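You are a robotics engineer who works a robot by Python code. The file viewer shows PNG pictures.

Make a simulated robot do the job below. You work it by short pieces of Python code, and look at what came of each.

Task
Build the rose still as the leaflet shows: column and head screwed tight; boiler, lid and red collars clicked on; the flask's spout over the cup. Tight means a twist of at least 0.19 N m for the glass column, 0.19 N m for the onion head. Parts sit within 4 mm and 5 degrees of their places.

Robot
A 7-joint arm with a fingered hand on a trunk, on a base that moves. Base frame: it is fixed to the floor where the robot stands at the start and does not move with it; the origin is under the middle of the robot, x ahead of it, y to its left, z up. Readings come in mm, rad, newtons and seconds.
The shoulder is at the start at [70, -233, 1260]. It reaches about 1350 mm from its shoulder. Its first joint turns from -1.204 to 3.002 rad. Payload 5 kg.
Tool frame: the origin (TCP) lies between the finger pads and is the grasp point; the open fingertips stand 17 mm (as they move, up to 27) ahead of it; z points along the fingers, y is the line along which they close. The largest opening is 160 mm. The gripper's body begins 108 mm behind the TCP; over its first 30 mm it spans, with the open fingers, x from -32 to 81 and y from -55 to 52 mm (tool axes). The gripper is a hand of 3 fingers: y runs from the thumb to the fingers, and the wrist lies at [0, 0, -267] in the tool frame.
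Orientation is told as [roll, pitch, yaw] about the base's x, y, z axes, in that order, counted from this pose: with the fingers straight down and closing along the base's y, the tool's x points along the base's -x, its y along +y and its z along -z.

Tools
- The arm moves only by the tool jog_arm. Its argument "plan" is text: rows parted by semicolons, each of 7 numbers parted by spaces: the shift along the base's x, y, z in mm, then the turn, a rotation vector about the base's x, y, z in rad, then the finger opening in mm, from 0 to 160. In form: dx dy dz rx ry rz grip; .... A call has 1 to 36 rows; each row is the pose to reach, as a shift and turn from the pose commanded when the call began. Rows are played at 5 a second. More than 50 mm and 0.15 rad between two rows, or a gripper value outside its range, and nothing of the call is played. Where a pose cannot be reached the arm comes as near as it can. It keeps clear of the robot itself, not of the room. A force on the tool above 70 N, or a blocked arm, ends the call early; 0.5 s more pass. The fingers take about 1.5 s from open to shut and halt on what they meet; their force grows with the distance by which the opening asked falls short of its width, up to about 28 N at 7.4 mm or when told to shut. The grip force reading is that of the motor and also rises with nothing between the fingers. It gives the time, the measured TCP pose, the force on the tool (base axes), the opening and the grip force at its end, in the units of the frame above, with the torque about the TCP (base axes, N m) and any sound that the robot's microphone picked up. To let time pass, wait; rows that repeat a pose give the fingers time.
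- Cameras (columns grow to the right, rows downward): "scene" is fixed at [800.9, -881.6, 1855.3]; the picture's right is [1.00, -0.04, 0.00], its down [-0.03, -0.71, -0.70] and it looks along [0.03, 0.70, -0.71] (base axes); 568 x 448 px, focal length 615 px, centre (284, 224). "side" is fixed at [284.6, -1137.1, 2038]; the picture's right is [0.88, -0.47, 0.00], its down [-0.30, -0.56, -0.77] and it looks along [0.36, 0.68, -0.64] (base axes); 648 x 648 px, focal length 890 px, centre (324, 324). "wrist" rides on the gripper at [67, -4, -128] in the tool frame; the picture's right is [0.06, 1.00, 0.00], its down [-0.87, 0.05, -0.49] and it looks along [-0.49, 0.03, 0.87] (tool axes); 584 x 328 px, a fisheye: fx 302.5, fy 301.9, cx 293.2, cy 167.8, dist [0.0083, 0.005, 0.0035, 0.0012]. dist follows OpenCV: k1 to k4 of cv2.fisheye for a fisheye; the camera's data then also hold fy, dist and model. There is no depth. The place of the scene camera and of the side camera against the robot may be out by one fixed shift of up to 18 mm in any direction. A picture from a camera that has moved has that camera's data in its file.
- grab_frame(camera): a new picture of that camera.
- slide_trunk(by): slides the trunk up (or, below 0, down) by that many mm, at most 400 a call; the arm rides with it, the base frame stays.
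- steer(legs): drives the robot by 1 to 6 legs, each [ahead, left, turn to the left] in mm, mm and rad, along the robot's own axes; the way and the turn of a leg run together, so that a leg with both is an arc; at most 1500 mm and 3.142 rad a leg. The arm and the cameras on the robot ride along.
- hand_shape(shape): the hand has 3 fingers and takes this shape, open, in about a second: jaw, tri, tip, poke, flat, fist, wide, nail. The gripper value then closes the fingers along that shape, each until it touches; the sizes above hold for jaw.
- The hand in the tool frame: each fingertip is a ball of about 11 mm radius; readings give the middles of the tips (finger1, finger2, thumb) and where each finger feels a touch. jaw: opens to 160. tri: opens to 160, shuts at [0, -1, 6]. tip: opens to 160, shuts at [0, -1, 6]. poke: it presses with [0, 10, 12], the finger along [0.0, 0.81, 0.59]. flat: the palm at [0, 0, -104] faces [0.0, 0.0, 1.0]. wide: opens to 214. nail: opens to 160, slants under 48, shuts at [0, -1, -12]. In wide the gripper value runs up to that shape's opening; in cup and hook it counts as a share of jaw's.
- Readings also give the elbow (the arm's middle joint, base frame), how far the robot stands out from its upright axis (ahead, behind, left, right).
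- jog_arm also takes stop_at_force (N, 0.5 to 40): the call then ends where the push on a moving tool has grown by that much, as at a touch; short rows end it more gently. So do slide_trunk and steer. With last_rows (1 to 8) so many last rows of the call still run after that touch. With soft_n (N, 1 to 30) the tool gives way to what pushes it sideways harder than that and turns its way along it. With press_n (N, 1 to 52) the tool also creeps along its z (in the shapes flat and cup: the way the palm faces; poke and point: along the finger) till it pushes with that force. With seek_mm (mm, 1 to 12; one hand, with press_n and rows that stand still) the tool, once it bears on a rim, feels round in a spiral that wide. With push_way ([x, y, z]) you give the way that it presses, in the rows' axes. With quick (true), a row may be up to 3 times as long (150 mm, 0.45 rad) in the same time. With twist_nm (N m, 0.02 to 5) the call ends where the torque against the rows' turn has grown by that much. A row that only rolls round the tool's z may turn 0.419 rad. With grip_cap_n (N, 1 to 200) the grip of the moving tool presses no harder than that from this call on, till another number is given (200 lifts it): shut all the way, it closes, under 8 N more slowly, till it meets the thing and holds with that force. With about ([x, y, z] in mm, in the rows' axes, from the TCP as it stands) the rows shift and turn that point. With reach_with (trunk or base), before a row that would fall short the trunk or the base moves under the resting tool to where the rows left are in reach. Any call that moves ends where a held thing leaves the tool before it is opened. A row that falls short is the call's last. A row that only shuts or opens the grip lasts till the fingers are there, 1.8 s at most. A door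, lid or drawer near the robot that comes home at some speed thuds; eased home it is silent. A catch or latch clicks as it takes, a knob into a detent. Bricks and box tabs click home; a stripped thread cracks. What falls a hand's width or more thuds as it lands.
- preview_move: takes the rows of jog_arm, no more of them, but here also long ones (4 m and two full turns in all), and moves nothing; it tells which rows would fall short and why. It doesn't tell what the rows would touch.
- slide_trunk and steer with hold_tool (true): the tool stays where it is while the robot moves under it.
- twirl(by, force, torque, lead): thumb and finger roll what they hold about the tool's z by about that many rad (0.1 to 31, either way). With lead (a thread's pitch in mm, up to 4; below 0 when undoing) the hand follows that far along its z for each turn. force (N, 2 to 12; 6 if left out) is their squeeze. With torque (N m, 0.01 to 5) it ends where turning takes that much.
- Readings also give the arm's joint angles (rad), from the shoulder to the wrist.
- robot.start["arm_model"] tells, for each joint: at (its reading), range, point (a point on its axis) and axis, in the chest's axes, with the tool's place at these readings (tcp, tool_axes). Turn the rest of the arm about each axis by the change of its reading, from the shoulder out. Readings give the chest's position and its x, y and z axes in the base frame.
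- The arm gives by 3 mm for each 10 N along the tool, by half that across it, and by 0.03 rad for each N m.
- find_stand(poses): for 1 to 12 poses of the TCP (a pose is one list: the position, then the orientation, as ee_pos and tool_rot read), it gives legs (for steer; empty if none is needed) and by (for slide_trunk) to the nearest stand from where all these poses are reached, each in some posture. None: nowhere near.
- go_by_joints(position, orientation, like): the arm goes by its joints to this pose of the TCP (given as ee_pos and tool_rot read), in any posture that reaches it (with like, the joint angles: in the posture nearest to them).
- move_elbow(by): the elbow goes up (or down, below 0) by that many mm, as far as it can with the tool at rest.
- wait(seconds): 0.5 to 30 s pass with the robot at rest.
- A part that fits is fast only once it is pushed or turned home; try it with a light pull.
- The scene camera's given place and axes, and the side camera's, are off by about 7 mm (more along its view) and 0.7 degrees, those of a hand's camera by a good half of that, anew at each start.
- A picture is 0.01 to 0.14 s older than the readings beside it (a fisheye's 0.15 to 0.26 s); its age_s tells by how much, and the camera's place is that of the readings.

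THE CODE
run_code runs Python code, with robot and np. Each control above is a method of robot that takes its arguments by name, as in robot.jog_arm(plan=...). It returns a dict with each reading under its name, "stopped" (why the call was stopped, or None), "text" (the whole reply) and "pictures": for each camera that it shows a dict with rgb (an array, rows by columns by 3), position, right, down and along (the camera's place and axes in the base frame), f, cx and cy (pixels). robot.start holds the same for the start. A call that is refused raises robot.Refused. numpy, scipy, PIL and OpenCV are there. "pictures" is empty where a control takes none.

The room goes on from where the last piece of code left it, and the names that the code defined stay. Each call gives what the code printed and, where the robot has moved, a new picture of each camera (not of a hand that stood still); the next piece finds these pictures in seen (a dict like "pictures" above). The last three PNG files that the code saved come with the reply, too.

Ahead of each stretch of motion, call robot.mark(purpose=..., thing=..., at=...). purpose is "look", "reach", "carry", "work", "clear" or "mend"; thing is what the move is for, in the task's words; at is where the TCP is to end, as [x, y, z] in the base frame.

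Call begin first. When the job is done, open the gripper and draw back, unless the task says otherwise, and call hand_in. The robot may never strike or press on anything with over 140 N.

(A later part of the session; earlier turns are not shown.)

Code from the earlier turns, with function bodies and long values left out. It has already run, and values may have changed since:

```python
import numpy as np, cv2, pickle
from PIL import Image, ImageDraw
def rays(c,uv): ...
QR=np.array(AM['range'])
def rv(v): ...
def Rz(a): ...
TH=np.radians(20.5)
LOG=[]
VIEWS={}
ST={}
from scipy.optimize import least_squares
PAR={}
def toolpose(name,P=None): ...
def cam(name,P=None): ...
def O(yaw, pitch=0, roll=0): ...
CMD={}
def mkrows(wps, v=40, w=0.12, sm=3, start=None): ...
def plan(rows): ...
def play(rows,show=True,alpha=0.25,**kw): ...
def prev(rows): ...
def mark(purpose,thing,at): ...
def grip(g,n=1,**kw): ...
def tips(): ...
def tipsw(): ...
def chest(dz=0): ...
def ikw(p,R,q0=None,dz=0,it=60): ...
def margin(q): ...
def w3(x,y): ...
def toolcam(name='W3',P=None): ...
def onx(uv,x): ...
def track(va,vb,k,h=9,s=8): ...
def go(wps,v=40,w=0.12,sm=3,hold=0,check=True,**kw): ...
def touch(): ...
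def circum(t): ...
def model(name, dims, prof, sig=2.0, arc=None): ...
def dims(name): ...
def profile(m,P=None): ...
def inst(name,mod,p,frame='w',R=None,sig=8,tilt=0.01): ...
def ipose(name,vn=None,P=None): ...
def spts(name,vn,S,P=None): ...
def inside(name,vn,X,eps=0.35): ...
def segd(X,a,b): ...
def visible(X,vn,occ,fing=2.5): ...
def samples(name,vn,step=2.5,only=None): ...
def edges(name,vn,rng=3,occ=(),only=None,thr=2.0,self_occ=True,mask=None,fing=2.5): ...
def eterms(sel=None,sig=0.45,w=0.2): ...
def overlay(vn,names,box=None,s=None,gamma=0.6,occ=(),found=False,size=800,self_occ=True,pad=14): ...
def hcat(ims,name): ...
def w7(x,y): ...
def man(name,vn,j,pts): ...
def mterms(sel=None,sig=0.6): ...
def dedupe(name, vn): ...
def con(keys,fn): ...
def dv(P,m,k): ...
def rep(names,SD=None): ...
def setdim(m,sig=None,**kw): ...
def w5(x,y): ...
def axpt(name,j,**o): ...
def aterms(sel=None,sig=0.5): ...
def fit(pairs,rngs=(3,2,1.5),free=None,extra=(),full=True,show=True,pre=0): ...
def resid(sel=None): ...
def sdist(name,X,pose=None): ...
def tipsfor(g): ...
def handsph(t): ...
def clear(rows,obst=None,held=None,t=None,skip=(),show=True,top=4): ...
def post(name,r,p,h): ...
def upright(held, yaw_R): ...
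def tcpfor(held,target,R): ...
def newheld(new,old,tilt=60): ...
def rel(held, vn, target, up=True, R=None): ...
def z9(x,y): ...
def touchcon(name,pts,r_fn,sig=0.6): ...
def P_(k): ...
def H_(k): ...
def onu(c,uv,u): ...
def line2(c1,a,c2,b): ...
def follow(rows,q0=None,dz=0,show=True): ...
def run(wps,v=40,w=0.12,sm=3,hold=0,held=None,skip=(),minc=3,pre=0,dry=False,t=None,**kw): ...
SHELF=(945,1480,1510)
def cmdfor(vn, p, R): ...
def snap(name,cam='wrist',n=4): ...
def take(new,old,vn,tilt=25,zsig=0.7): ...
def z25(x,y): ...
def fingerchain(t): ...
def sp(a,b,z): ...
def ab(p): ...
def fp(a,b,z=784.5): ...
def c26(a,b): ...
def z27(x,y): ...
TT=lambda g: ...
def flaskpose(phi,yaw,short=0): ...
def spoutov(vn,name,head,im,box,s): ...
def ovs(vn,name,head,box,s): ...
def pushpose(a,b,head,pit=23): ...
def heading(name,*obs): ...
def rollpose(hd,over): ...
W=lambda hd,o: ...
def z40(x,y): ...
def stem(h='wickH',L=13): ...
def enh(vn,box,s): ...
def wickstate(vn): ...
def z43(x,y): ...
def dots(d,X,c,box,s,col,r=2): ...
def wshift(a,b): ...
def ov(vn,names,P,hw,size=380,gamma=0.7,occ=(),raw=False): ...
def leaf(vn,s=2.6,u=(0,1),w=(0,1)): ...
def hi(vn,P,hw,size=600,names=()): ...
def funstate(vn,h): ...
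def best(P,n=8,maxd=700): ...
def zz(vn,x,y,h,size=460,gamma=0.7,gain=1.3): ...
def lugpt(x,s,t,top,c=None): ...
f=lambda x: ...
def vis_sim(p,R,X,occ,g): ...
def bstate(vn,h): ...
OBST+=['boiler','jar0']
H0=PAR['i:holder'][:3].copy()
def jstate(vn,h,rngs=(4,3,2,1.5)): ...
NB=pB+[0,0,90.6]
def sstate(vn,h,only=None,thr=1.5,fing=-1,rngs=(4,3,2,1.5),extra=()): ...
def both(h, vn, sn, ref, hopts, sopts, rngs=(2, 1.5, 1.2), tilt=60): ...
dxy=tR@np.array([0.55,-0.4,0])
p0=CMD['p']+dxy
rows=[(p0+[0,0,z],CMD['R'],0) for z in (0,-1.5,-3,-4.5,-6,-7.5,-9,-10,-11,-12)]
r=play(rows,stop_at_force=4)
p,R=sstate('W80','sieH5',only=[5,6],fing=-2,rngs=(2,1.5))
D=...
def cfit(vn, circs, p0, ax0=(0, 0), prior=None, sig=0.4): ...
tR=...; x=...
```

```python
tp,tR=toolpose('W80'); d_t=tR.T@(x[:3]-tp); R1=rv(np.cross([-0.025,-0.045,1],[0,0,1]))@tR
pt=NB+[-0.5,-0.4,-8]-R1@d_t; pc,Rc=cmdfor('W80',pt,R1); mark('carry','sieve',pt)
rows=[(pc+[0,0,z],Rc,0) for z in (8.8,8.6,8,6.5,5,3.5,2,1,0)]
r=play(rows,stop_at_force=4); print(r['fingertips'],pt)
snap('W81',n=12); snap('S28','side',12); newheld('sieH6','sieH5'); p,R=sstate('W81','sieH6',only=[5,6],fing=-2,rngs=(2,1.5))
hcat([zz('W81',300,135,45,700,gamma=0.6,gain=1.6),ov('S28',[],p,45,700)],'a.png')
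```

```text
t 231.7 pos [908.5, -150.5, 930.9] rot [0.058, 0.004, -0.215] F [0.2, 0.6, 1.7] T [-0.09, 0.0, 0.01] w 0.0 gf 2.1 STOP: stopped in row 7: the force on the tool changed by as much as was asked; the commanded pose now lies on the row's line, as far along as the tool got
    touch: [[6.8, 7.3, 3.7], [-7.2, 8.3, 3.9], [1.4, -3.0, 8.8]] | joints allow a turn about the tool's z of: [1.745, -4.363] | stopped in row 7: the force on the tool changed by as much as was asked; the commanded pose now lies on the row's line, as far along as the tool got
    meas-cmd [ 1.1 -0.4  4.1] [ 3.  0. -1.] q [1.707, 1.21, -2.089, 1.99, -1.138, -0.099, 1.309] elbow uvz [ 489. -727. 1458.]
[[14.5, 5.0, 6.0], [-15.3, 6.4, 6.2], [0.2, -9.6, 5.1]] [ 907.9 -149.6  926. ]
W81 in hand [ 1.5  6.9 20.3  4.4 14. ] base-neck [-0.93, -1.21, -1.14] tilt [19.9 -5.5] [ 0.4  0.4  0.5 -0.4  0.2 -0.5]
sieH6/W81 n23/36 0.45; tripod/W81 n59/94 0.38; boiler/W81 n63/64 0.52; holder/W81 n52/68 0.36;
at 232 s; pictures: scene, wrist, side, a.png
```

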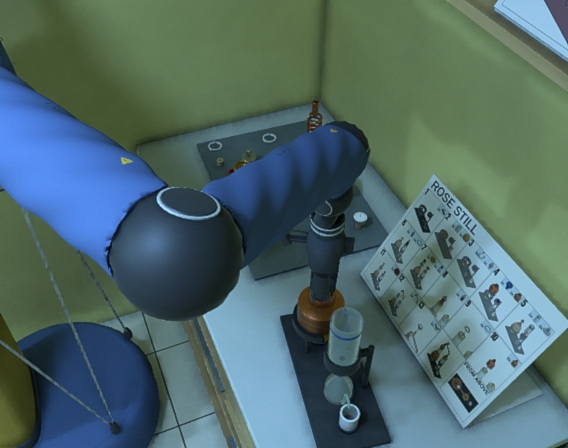

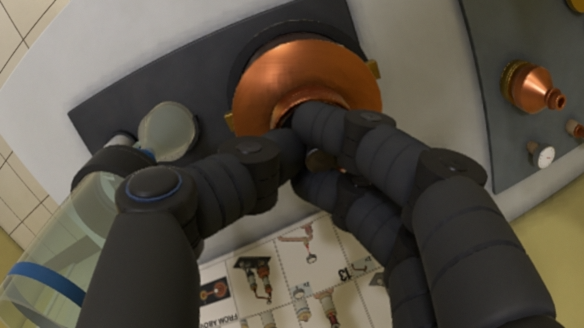

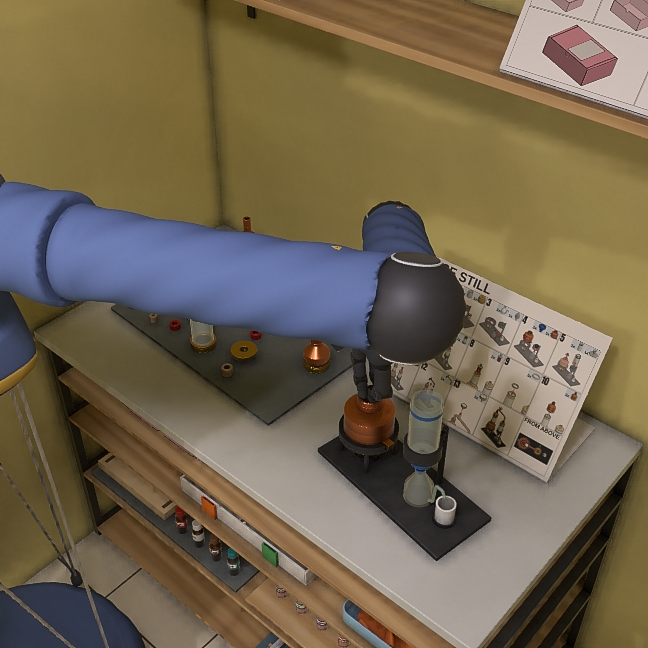

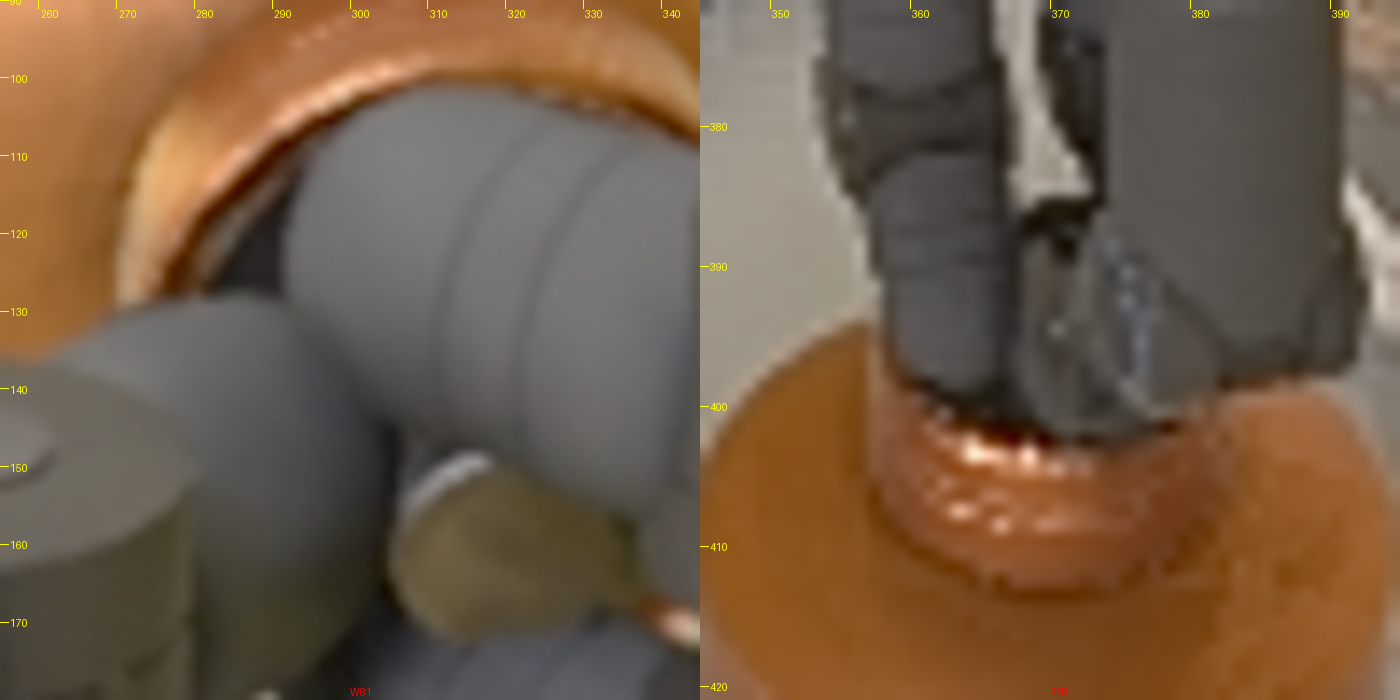

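```python
x,sd,res=cfit('W81',[(19.75,1.0,[(279.4,126.6),(282.6,119.8),(287.8,113.8),(292.9,109.9)]),(6.5,23.6,[(304.9,160.7),(307.7,153),(316,147.8),(309,169.7),(315.4,172.5)])],NB+[0,0,-2],prior=lambda x,R,tp,tR:[((tR.T@(x[:3]+R[:,2]*18-tp))[0]-0.3)/0.4,((tR.T@(x[:3]-tp))[2]-21.5)/1,x[3]/100,x[4]/100]); print(x[:3]-NB,x[3:])
mark('clear','sieve',CMD['p']+[0,0,1]); p0=CMD['p'].copy()
r=play([(p0+[0,0,0.3],CMD['R'],g) for g in (4,8,12,17,23,30,30,30)],grip_cap_n=8); print(r['fingertips'])
snap('W82',n=12); snap('S29','side',12)
inst('sieve','sieve',NB+[0,0,-7],sig=[2,2,4],tilt=150)
SD=fit([('sieve','W82',dict(thr=1.2,only=[2,5,6],occ=['bneck'],fing=0)),('tripod','W82',dict(thr=1.0,only=[1,2],occ=['boiler','jar'])),('boiler','W82',dict(thr=1.5,only=[2,4,5],occ=['sieve','jar'])),('holder','W82',dict(thr=1.0,only=[1,2],occ=['jar']))],rngs=(4,3,2,1.5),full=False,free=['i:sieve','v:W82']); rep(['sieve'],SD); print(PAR['i:sieve'][:3]-NB)
hcat([ov('W82',['sieve'],NB,32,700,occ=['bneck']),ov('S29',[],NB,45,700)],'a.png')
```

```text
[ 0.1 -0.5 -2.5] [  2.1 -37.9]
t 234.2 pos [908.1, -152.2, 933.2] rot [0.058, 0.004, -0.215] F [0.3, 0.2, -0.2] T [0.03, 0.02, 0.0] w 30.8 gf 0.1  
    mean force: [-0.38, -0.38, 0.08] | joints allow a turn about the tool's z of: [1.745, -4.363]
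    meas-cmd [-0.4 -1.7  2. ] [0. 0. 0.] q [1.707, 1.211, -2.089, 1.991, -1.14, -0.101, 1.309] elbow uvz [ 483. -729. 1455.]
[[14.3, 25.9, 7.7], [-15.0, 25.2, 6.3], [0.1, -26.6, 5.4]]
rms 1.01 n 307 it 3
sieve [ 909.6 -140.3  907.7    8.1    4.6] [0.5 0.1 0.9 8.3 8.1] {'r': 19.8, 't': 1.8, 'rn': 2.9, 'h1': 13.7, 'rk': 6.5, 'h': 23.6}
[-0.7  0.5 -5. ]
at 234 s; pictures: scene, wrist, side, a.png
```

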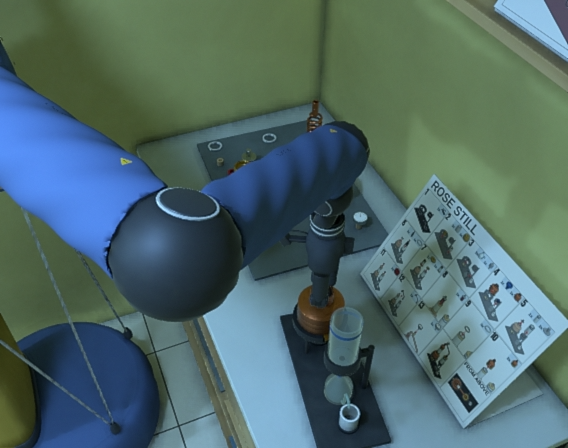

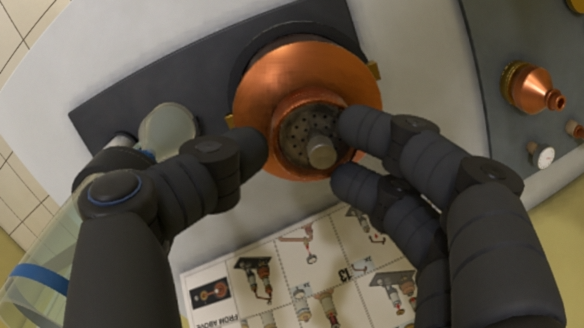

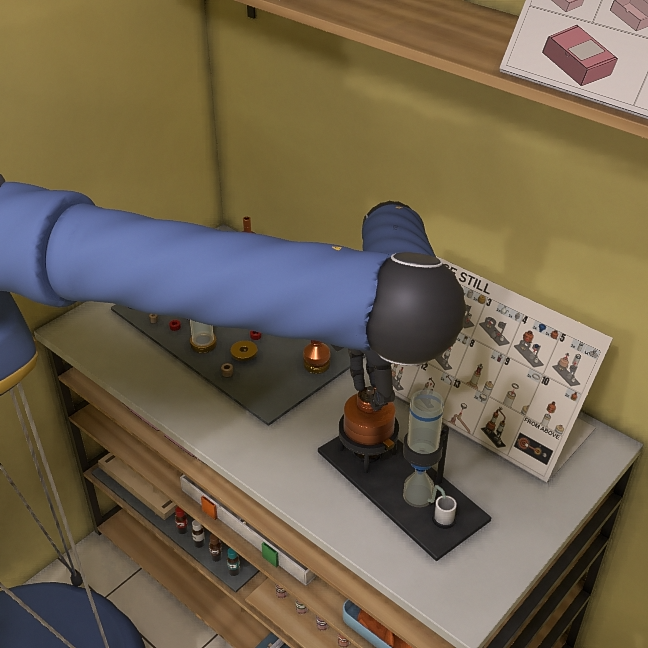

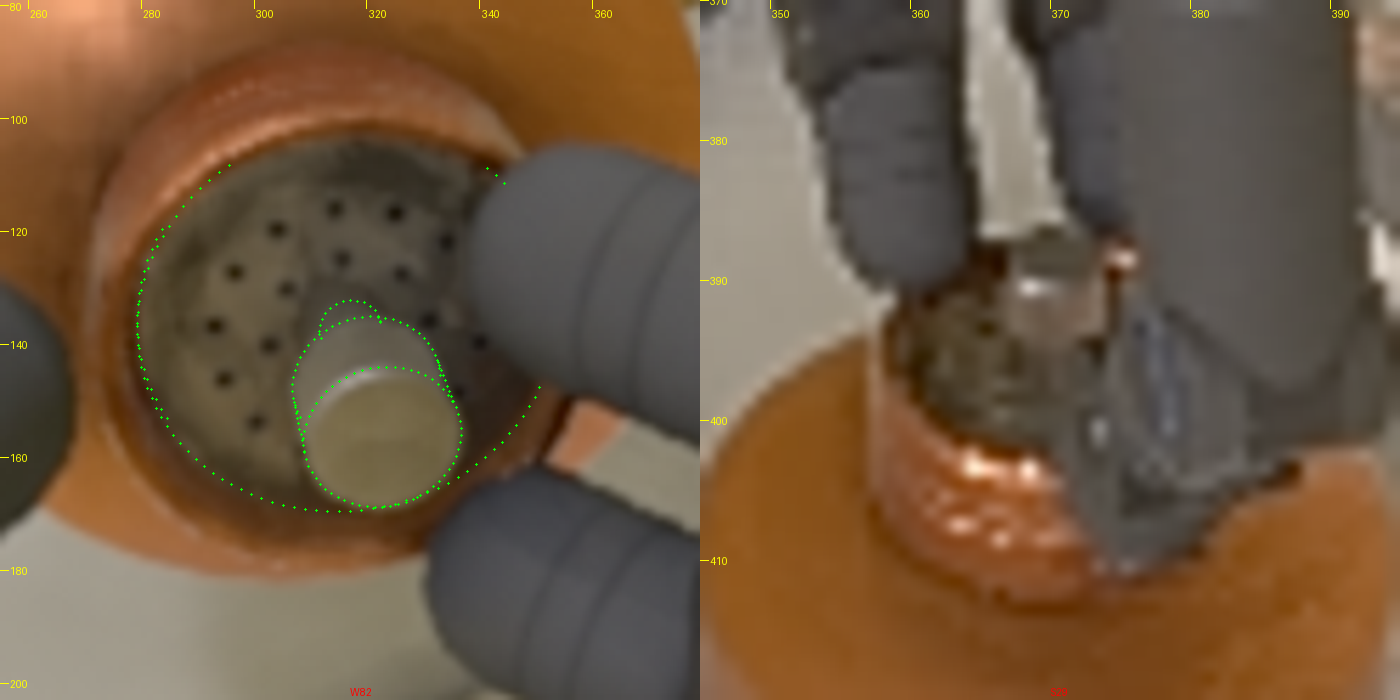

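```python
OBST.append('sieve'); 
CP=np.array([945,485,848.]); print(best(CP,10)); print(PAR['i:o_coil'],[ (k,PAR[k].round(1).tolist()) for k in PAR if k.startswith('p:') and 'coil' in k])
hcat([ov(v,[],CP,95,620,raw=True) for v in ('S0','S24','C0')],'a.png')
L=[b[1] for b in best(CP,12)]; print(L)
hcat([ov(v,[],CP,100,620,raw=True) for v in ('W66','W19','W6')],'b.png')
```

```text
[(199, 'W18', [149.0, 300.0], 30), (201, 'W14', [170.0, 268.0], 37), (206, 'W67', [341.0, 286.0], 37), (224, 'W66', [329.0, 252.0], 43), (226, 'W17', [208.0, 251.0], 41), (253, 'W32', [514.0, 267.0], 26), (263, 'W31', [502.0, 247.0], 30), (267, 'W33', [498.0, 243.0], 31), (278, 'W30', [497.0, 183.0], 16), (345, 'W4', [162.0, 237.0], 23)]
[944.7 485.5 762.9   0.    0. ] [('p:coil', [945.8, 485.3, 930.1])]
['W18', 'W14', 'W67', 'W66', 'W17', 'W32', 'W31', 'W33', 'W30', 'W4', 'W3', 'W29']
at 234 s; pictures: a.png, b.png
```

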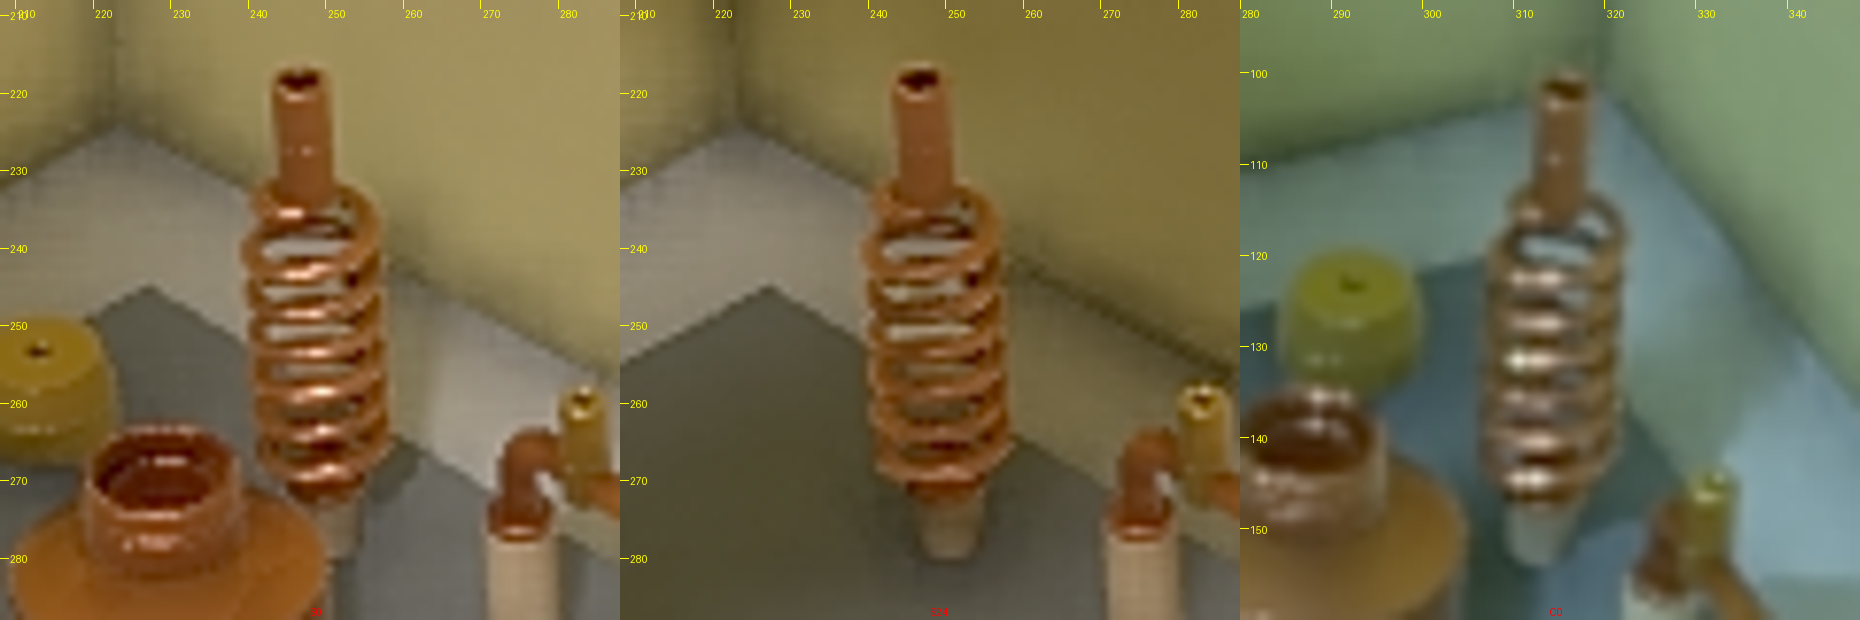

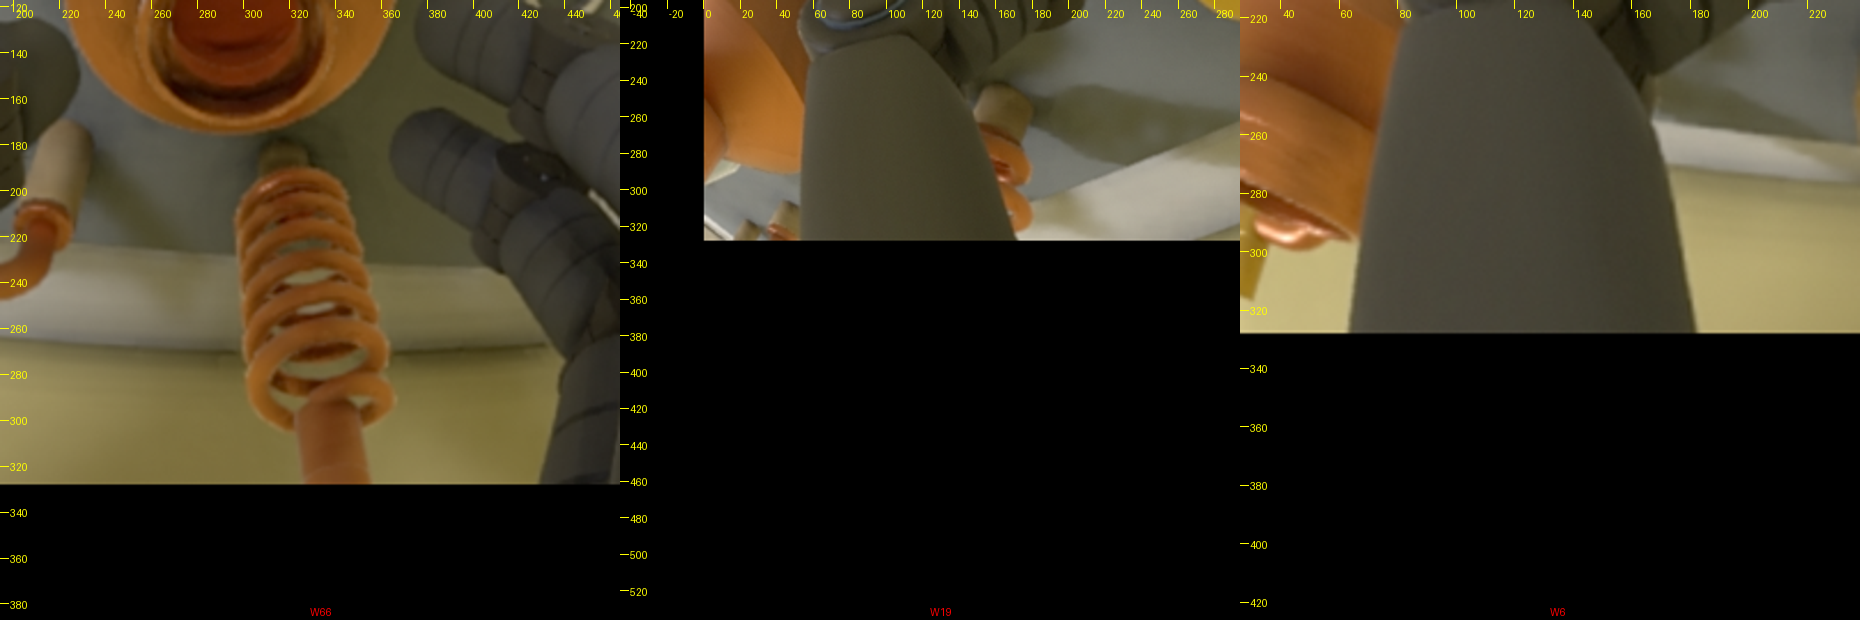

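```python
model('coil0',dict(rw=10,hw=22,rf=11,hf=3,r=20,z1=33,z2=124,rt=8.3,H=168,ri=5.5),'[(0,0),(rw,0),(rw,hw),(rf,hw),(rf,hw+hf),(4,hw+hf),(r,z1),(r,z2),(rt,z2+4),(rt,H),(ri,H),(ri,H-15),(0,H-15)]',sig=dict(rw=1,hw=3,rf=2,hf=1,r=1,z1=1,z2=1,rt=1,H=3,ri=1))
inst('coil0','coil0',[945.2,485.4,761.5],sig=[2,2,.7],tilt=10)
vs=('S0','S24','C0','W66','W67','W19','W17','W30','W4')
SD=fit([('coil0',v,dict(thr=2,only=[1,2,-8,9,10],occ=(['boiler0'] if v not in('S24',) else []))) for v in vs],rngs=(3,2,1.5,1.2),full=False,free=['i:coil0','d:coil0']); rep(['coil0'],SD); print(SD['d:coil0'])
hcat([ov(v,['coil0'],CP,95,470) for v in ('S24','W66','W30','W4')],'a.png')
C0=PAR['i:coil0'][:3].copy(); CH=dv(PAR,'coil0','H'); OBST.remove('o_coil'); OBST.append('coil0')
Rc_=O(10)@rv([-0.04,0,0]); pg=C0+[0,0,CH-11+5.8]-Rc_@[0,4,0]
p0=CMD['p'].copy()
wps=[(p0+[0,3,24],None,32,18),(np.array([890,-40,965.]),None,32),(np.array([890,380,962.]),Rc_,32),(pg+[-10,-15,36],Rc_,32,25),(pg+[0,0,28],Rc_,32,14)]
rows=run(wps,hold=4,dry=True,skip=('sieve','boiler')); print(pg)
```

```text
rms 0.9 n 143 it 3
coil0 [946.3 485.3 761.3   1.6  -4.6] [0.3 0.3 0.4 3.1 3.5] {'rw': 10.4, 'hw': 20.4, 'rf': 11.0, 'hf': 3.0, 'r': 20.0, 'z1': 33.0, 'z2': 124.0, 'rt': 8.3, 'H': 168.0, 'ri': 4.9}
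[0.2 0.7 2.  1.  1.  1.  1.  0.2 0.8 0.6]
clear: [('coil0', (11.9, 'f2c', 19)), ('jar', (32.4, 'tha', 0)), ('holder', (61.6, 'thb', 0)), ('o_pipe1', (80.0, 'thc', 18))]
joint margin (0.25, 5, 1) err 0.0 q [ 1.6  0.1 -2.   1.2 -1.2  0.2  1.4] shelf (23, 18)
26 rows
[947.  481.4 923.9]
at 234 s; pictures: a.png
```

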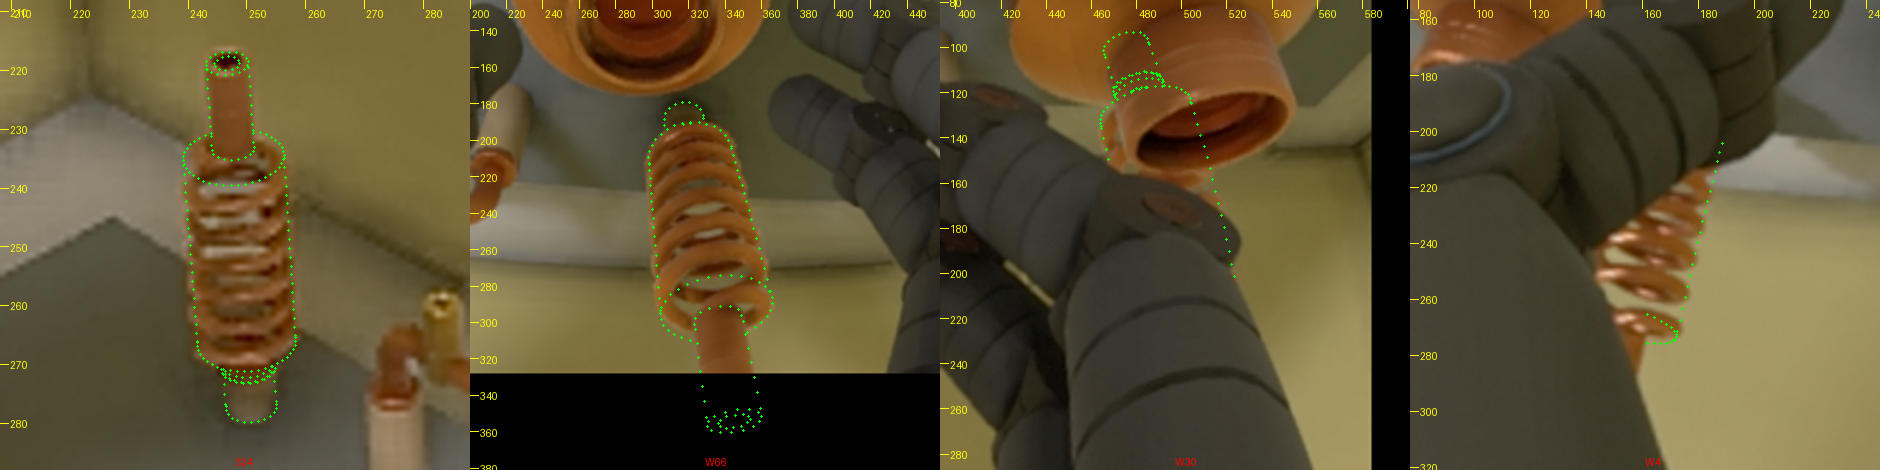

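```python
print(SHELF, ST['chest position'], ST['elbow'])
def elb(rows,dz=0):
    q=np.array(ST['joint angles']); out=[]
    for p,R,g in rows: q,e,er,P=ikw(p,R,q,dz,it=25); out.append((P[3]@Rz(TH)).round())
    return np.array(out)
wps2=[(p0+[0,3,24],None,32,18),(np.array([880,-40,960.]),None,32),(np.array([850,380,940.]),Rc_,32),(pg+[-45,-8,8],Rc_,32,30),(pg+[-25,-4,2],Rc_,32,14)]
for w_ in (wps,wps2):
    rows=mkrows(w_)
    for dz in (0,-60,-120): print(dz,end=' '); follow(rows,dz=dz); print('   elbow',elb(rows,dz)[-1])
rows=mkrows([(p0+[0,3,24],None,32,18),(np.array([850,380,940.]),Rc_,32),(pg,Rc_,32),(pg+[0,0,24],Rc_,32,10)]); follow(rows); print(elb(rows)[-1])
# check of the elbow model against earlier readings
for v in ('W66','W19','W15','W75'):
    q=VIEWS[v]['q']; l=[l for l in LOG if np.allclose(l['joint angles'],q)][0]; print(v,VIEWS[v]['ee'],(np.array(l['elbow'])@Rz(TH)).round(),l['chest position'])
Image.fromarray(VIEWS['S19']['rgb']).crop((150,0,648,330)).resize((1494,990),Image.BICUBIC).save('a.png')
```

```text
(945, 1480, 1510) [177.9, 78.9, 1443.9] [707.9, -513.8, 1455.4]
0 joint margin (0.25, 5, 1) err 0.0 q [ 1.6  0.1 -2.   1.2 -1.2  0.2  1.4] shelf (23, 18)
   elbow [ 821. -227. 1454.]
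-60 joint margin (0.21, 5, 2) err 0.0 q [ 1.7  0.1 -2.   1.3 -1.2  0.3  1.4] shelf (31, 19)
   elbow [ 818. -230. 1445.]
-120 joint margin (0.16, 5, 0) err 0.0 q [ 1.8  0.1 -2.   1.3 -1.2  0.3  1.4] shelf (41, 18)
   elbow [ 810. -231. 1435.]
0 joint margin (0.25, 5, 1) err 0.0 q [ 1.6  0.1 -2.   1.3 -1.2  0.1  1.4] shelf (44, 18)
   elbow [ 821. -234. 1435.]
-60 joint margin (0.21, 5, 2) err 0.0 q [ 1.7  0.1 -2.   1.3 -1.2  0.2  1.4] shelf (50, 19)
   elbow [ 820. -237. 1427.]
-120 joint margin (0.16, 5, 0) err 0.0 q [ 1.8  0.1 -2.   1.4 -1.2  0.3  1.5] shelf (60, 18)
   elbow [ 813. -239. 1418.]
joint margin (0.25, 5, 2) err 0.0 q [ 1.6  0.1 -2.   1.2 -1.2  0.2  1.4] shelf (28, 22)
[ 821. -226. 1450.]
W66 [867.7 424.3 880.7] [ 815. -289. 1404.] [179.6, 84.8, 1450.4]
W19 [888.3 594.6 780.6] [ 786.  -67. 1323.] [179.2, 86.7, 1447.5]
W15 [888.6 581.9 793. ] [ 791.  -71. 1332.] [178.3, 87.6, 1448.7]
W75 [741.1 466.3 815.8] [ 809. -222. 1341.] [178.6, 84.9, 1450.7]
at 234 s; pictures: a.png
```

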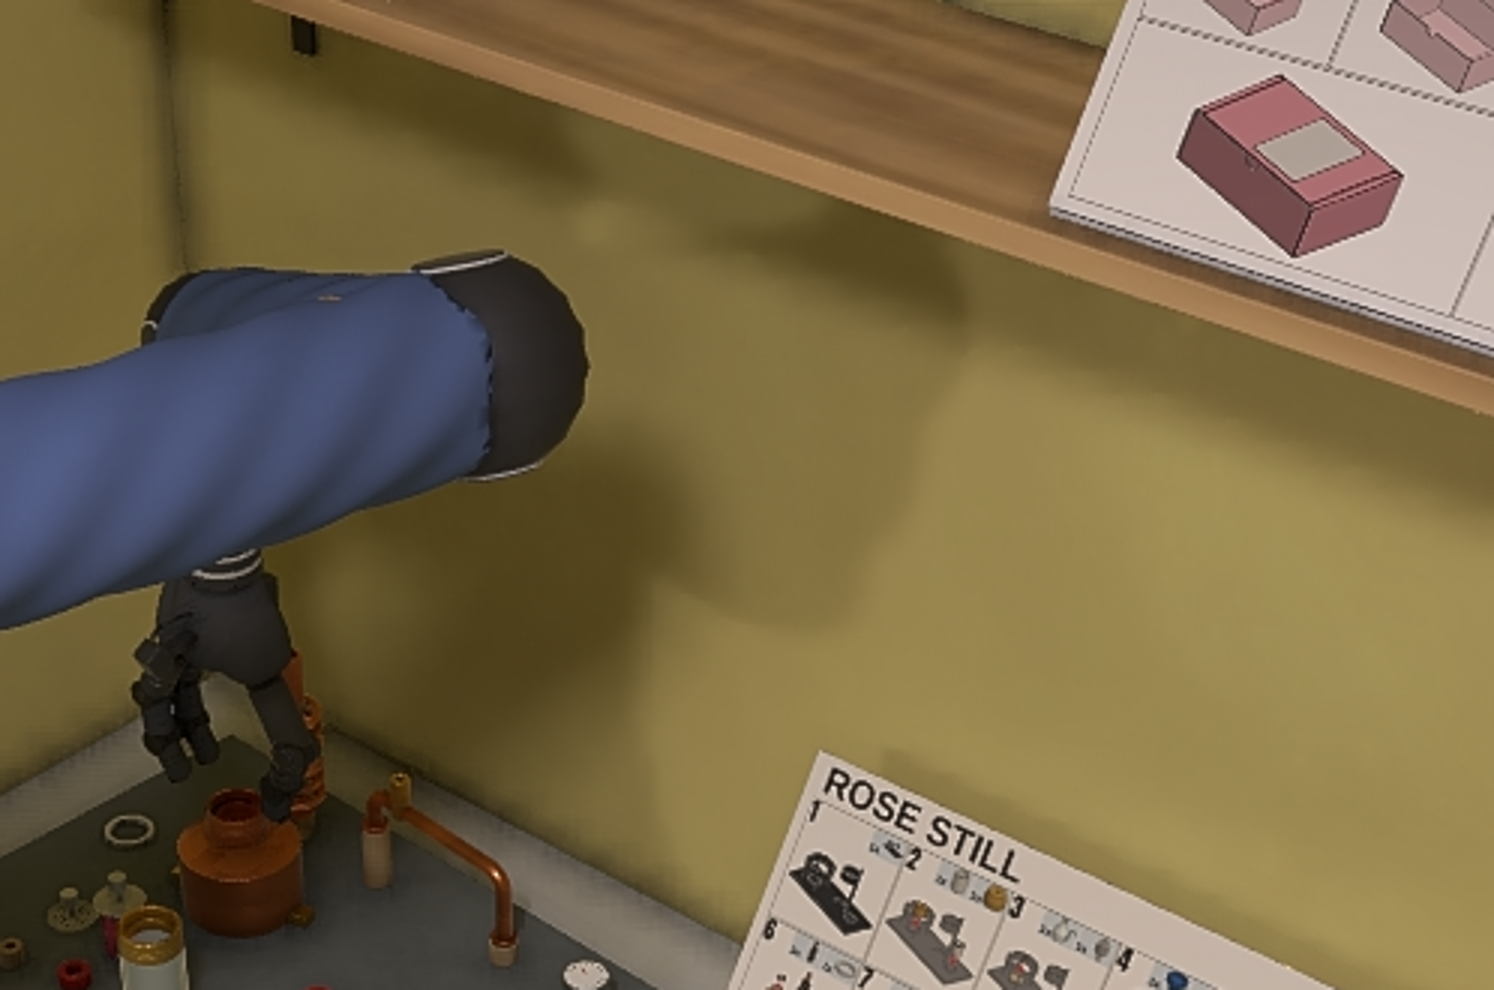

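```python
print(QR.round(2).tolist(), ST['r']['text'].split('trunk travel')[1][:40])
for z in (1100,1140,1175,1200):
  for dz in (0,100):
    rows=mkrows([(np.array([H0[0],H0[1],z]),O(10),0)]); print(z,dz,end=' '); follow(rows,dz=dz); print('    elbow',elb(rows,dz)[-1])
for z in (1175,1200):
    print(robot.find_stand(poses=[[H0[0],H0[1],z,0.03,0,0.17],[H0[0],H0[1],1030,0.03,0,0.17]])['text'])
```

```text
[[-1.15, 2.97], [-0.4, 2.57], [-2.57, 2.57], [0.03, 2.51], [-1.47, 1.47], [-2.01, 2.01], [-3.0, 3.0]]  left (down, up): [-835.0, 105.0]
robot 
1100 0 joint margin (0.03, 5, 7) err 0.0 q [ 2.2  1.3 -2.3  1.9 -1.4  0.1  0.7] shelf (116, 7)
    elbow [ 395. -764. 1516.]
1100 100 joint margin (0.14, 5, 7) err 0.0 q [ 1.9  1.4 -2.1  1.9 -1.3 -0.   0.7] shelf (110, 6)
    elbow [ 407. -765. 1565.]
1140 0 joint margin (0.0, 5, 8) err 0.0 q [ 2.4  1.3 -2.4  1.9 -1.5  0.1  0.7] shelf (115, 6)
    elbow [ 391. -761. 1538.]
1140 100 joint margin (0.1, 5, 8) err 0.0 q [ 2.   1.4 -2.2  1.9 -1.4  0.   0.7] shelf (108, 6)
    elbow [ 401. -765. 1585.]
1175 0 joint margin (0.0, 5, 7) err 0.6 q [ 2.5  1.3 -2.5  1.9 -1.5  0.2  0.7] shelf (113, 8)
    elbow [ 387. -756. 1569.]
1175 100 joint margin (0.06, 5, 8) err 0.0 q [ 2.1  1.4 -2.3  1.9 -1.4  0.1  0.7] shelf (107, 5)
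    elbow [ 397. -765. 1602.]
1200 0 joint margin (0.0, 5, 7) err 5.5 q [ 2.6  1.3 -2.6  1.9 -1.5  0.2  0.7] shelf (110, 9)
    elbow [ 384. -751. 1588.]
1200 100 joint margin (0.03, 5, 9) err 0.0 q [ 2.2  1.3 -2.3  1.9 -1.4  0.1  0.7] shelf (106, 5)
    elbow [ 395. -764. 1616.]
legs: []
by: 0.0
legs: []
by: 0.0
at 234 s; pictures: scene, wrist, side
```

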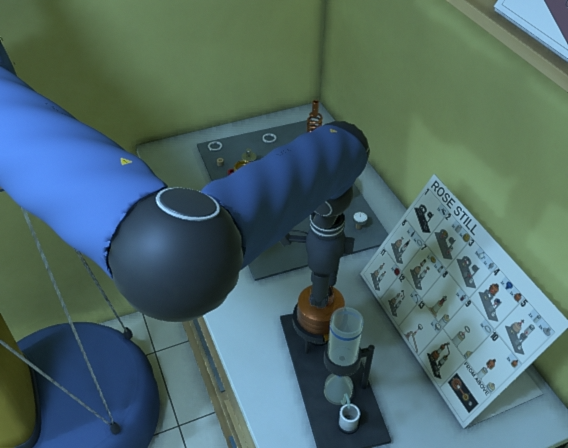

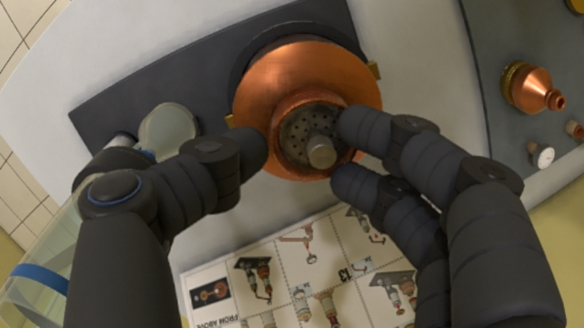

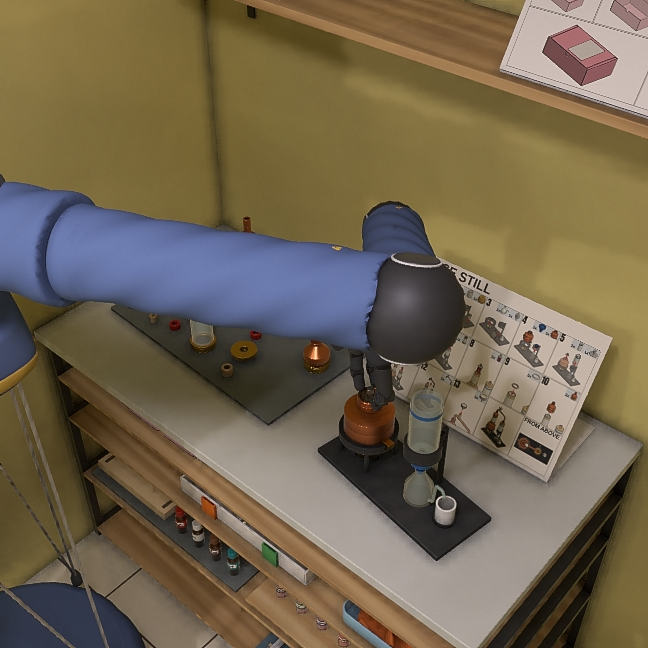

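```python
Rc_=O(15)@rv([-0.04,0,0]); pg=C0+[0,0,CH-12+5.8]-Rc_@[0,4,0]; bx_=Rc_[:,0]
wps=[(p0+[0,3,26],None,34,18),(np.array([880,-40,960.]),None,36),(np.array([850,370,940.]),Rc_,38),(pg+bx_*50+[0,0,8],Rc_,38,30),(pg+bx_*20+[0,0,4],Rc_,38,14)]
mark('clear','sieve',p0+[0,3,26]); mark('reach','coil',pg)
r=run(wps,hold=4,skip=('sieve','boiler'),minc=4,grip_cap_n=200)
snap('W83',n=12); snap('S30','side',12)
SD=fit([('coil0','W83',dict(thr=1.2,only=[-8,9,10]))]+[('coil0',v,dict(thr=2,only=[1,2,-8,9,10],occ=(['boiler0'] if v not in('S24',) else []))) for v in ('S0','S24','C0','W66','W67','W19')],rngs=(4,3,2,1.5,1.2),full=False,free=['i:coil0','d:coil0','v:W83']); rep(['coil0'],SD); print(PAR['v:W83'])
hcat([ov('W83',['coil0'],C0+[0,0,140],50,800),ov('S30',['sieve','boiler'],NB,50,800)],'a.png')
```

```text
clear: [('coil0', (7.3, 'f2c', 26)), ('jar', (32.4, 'tha', 0)), ('holder', (61.6, 'thb', 0)), ('o_pipe0', (65.1, 'thc', 26))]
joint margin (0.25, 5, 1) err 0.0 q [ 1.6  0.1 -2.   1.2 -1.2  0.1  1.3] shelf (44, 26)
t 239.7 pos [926.1, 475.7, 927.4] rot [0.039, 0.001, 0.259] F [0.4, 0.5, 0.3] T [0.0, 0.02, -0.04] w 37.6 gf 0.0  
    mean force: [0.23, -0.13, -0.11] | joints allow a turn about the tool's z of: [1.745, -4.538]
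    meas-cmd [-1.9 -0.6  0.5] [-1.  1. -3.] q [1.59, 0.096, -1.965, 1.285, -1.159, 0.131, 1.309] elbow uvz [ 819. -238. 1444.]
rms 0.91 n 188 it 3
coil0 [946.5 485.3 761.4   1.5  -5.4] [0.3 0.3 0.4 3.4 3.6] {'rw': 10.5, 'hw': 22.1, 'rf': 11.0, 'hf': 3.0, 'r': 20.0, 'z1': 33.0, 'z2': 124.0, 'rt': 8.7, 'H': 169.3, 'ri': 5.9}
[ 0.2  0.1 -0.1  0.   0.   0. ]
at 240 s; pictures: scene, wrist, side, a.png
```

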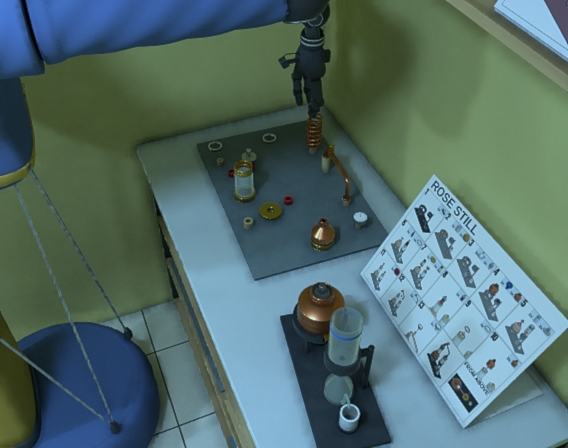

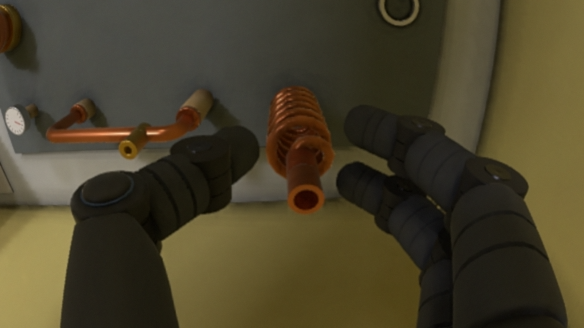

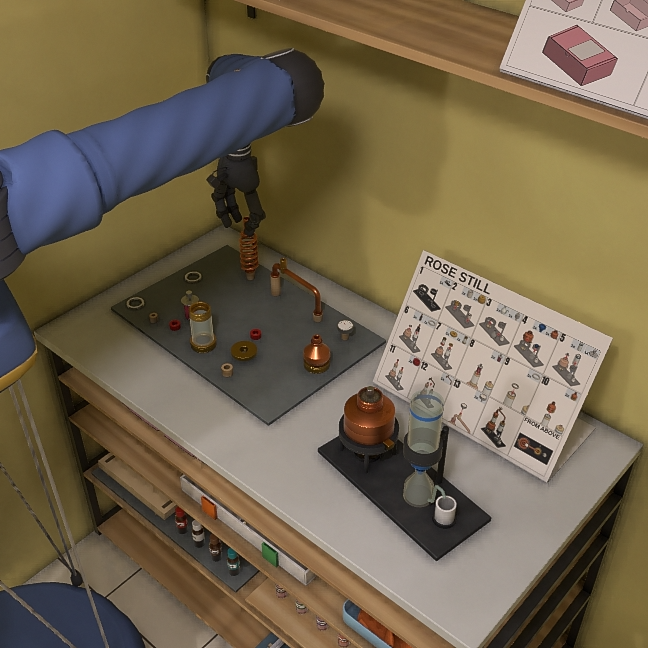

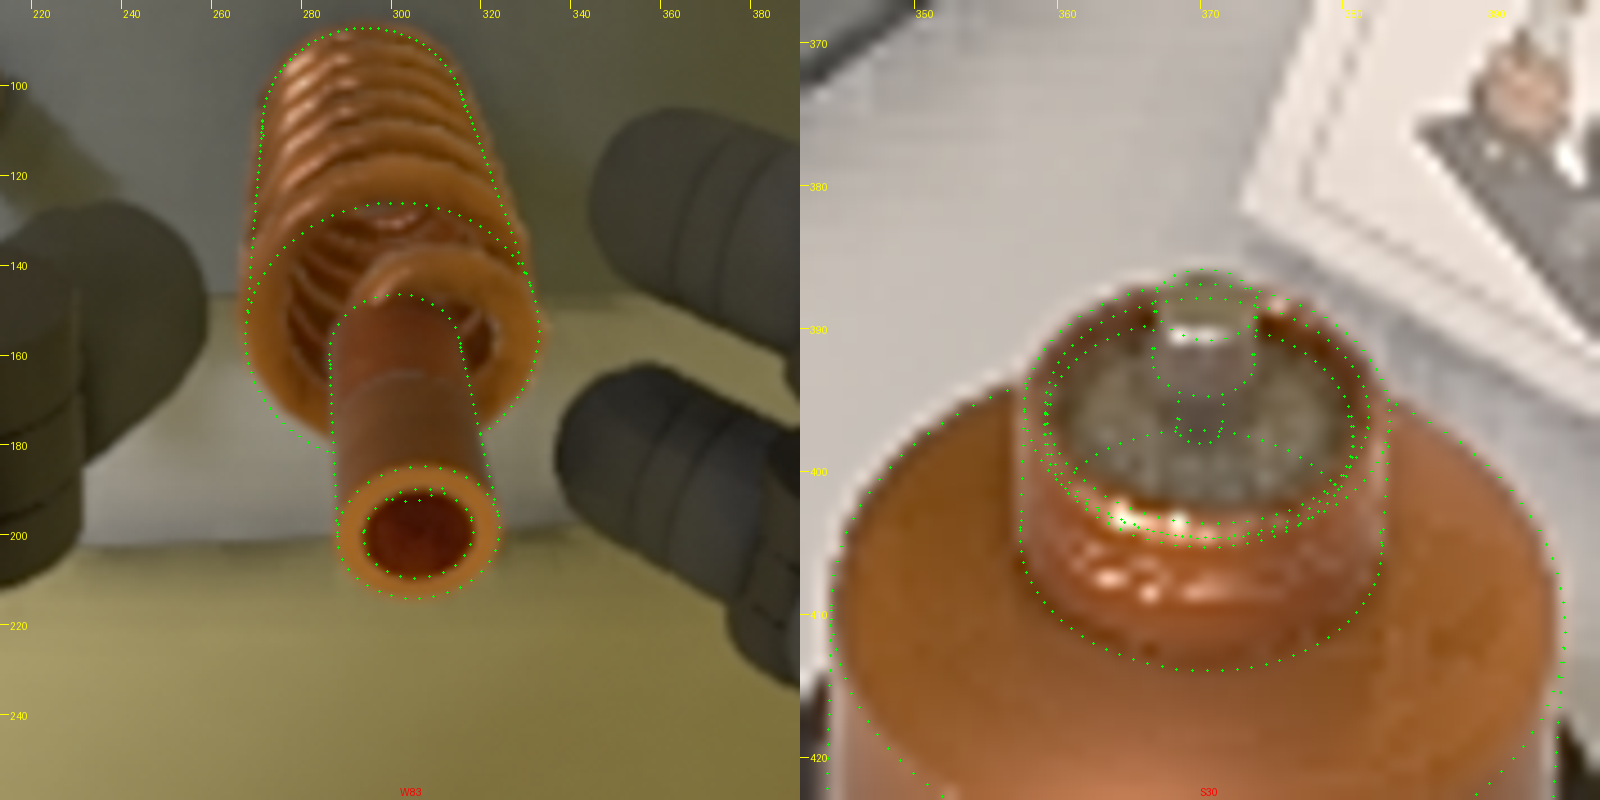

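```python
pc0,Rc0=ipose('coil0'); CH=dv(PAR,'coil0','H'); pg=pc0+Rc0[:,2]*(CH-13)+[0,0,5.8]-Rc_@[0,3.6,0]; pc,Rc=cmdfor('W83',pg,Rc_); mark('reach','coil',pg)
r=run([(pc,Rc,24,10)],hold=1,skip=('coil0',))
r=grip(0,2,grip_cap_n=9); print(r['fingertips'])
snap('W84',n=12)
model('coil',dict(L=16,rs=4.2,rf=11,hf=3,r=20.7,z1=11,z2=102,rt=8.7,H=147.2,ri=5.9,zr=120),'[(0,-L),(rs,-L),(rs,0),(rf,0),(rf,hf),(4,hf),(r,z1),(r,z2),(rt,z2+4),(rt,zr),(rt,H),(ri,H),(ri,H-15),(0,H-15)]',sig=0.3)
inst('coil1','coil',pc0+Rc0[:,2]*22.1,R=Rc0); OBST.remove('coil0'); post('coilholder',10.5,pc0,22); OBST.append('coilholder'); take('coilH','coil1','W84',tilt=15)
SD=fit([('coilH','W84',dict(thr=1.2,only=[-9,10,11],fing=0))],rngs=(4,3,2,1.5),full=False,free=['i:coilH']); rep(['coilH'],SD)
hcat([ov('W84',['coilH'],C0+[0,0,120],50,800)],'a.png')
```

```text
clear: [('o_pipe0', (64.3, 'thc', 2)), ('o_pipe1', (69.8, 'thc', 0)), ('o_pipe2', (94.3, 'thc', 0)), ('o_pipe3', (111.2, 'thc', 0))]
joint margin (0.31, 5, 5) err 0.0 q [ 1.6  0.1 -2.   1.2 -1.2  0.1  1.2] shelf (42, 1)
t 241.1 pos [947.0, 482.2, 924.1] rot [0.039, 0.002, 0.259] F [0.0, 0.1, -0.2] T [-0.05, 0.0, -0.03] w 24.5 gf 0.3  
    joints allow a turn about the tool's z of: [1.92, -4.538]
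    meas-cmd [-1.   0.2  0.7] [-3.  3. -5.] q [1.581, 0.075, -1.972, 1.211, -1.159, 0.155, 1.262] elbow uvz [ 820. -220. 1436.]
t 242.7 pos [946.8, 482.2, 923.7] rot [0.039, 0.002, 0.259] F [-0.2, -0.7, 0.4] T [0.01, 0.01, 0.02] w 6.7 gf 8.0  
    mean force: [0.22, -0.01, 0.1] | touch: [[7.5, 8.3, 6.8], [-8.8, 10.2, 6.5], [-0.6, -3.7, 5.6]] | joints allow a turn about the tool's z of: [1.92, -4.538]
    meas-cmd [-1.2  0.2  0.3] [-3.  3. -5.] q [1.581, 0.075, -1.972, 1.213, -1.159, 0.154, 1.262] elbow uvz [ 823. -224. 1438.]
[[15.3, 10.9, 5.8], [-14.6, 15.4, 5.9], [-0.6, -12.7, 3.3]]
rms 1.37 n 18 it 3
coilH [ -0.3  -2.2 139.8   1.7  -3.1] [ 1.8  1.7  0.7 11.8 11.9] {'L': 16.0, 'rs': 4.2, 'rf': 11.0, 'hf': 3.0, 'r': 20.7, 'z1': 11.0, 'z2': 102.0, 'rt': 8.7, 'H': 147.2, 'ri': 5.9, 'zr': 120.0}
at 243 s; pictures: scene, wrist, side, a.png
```

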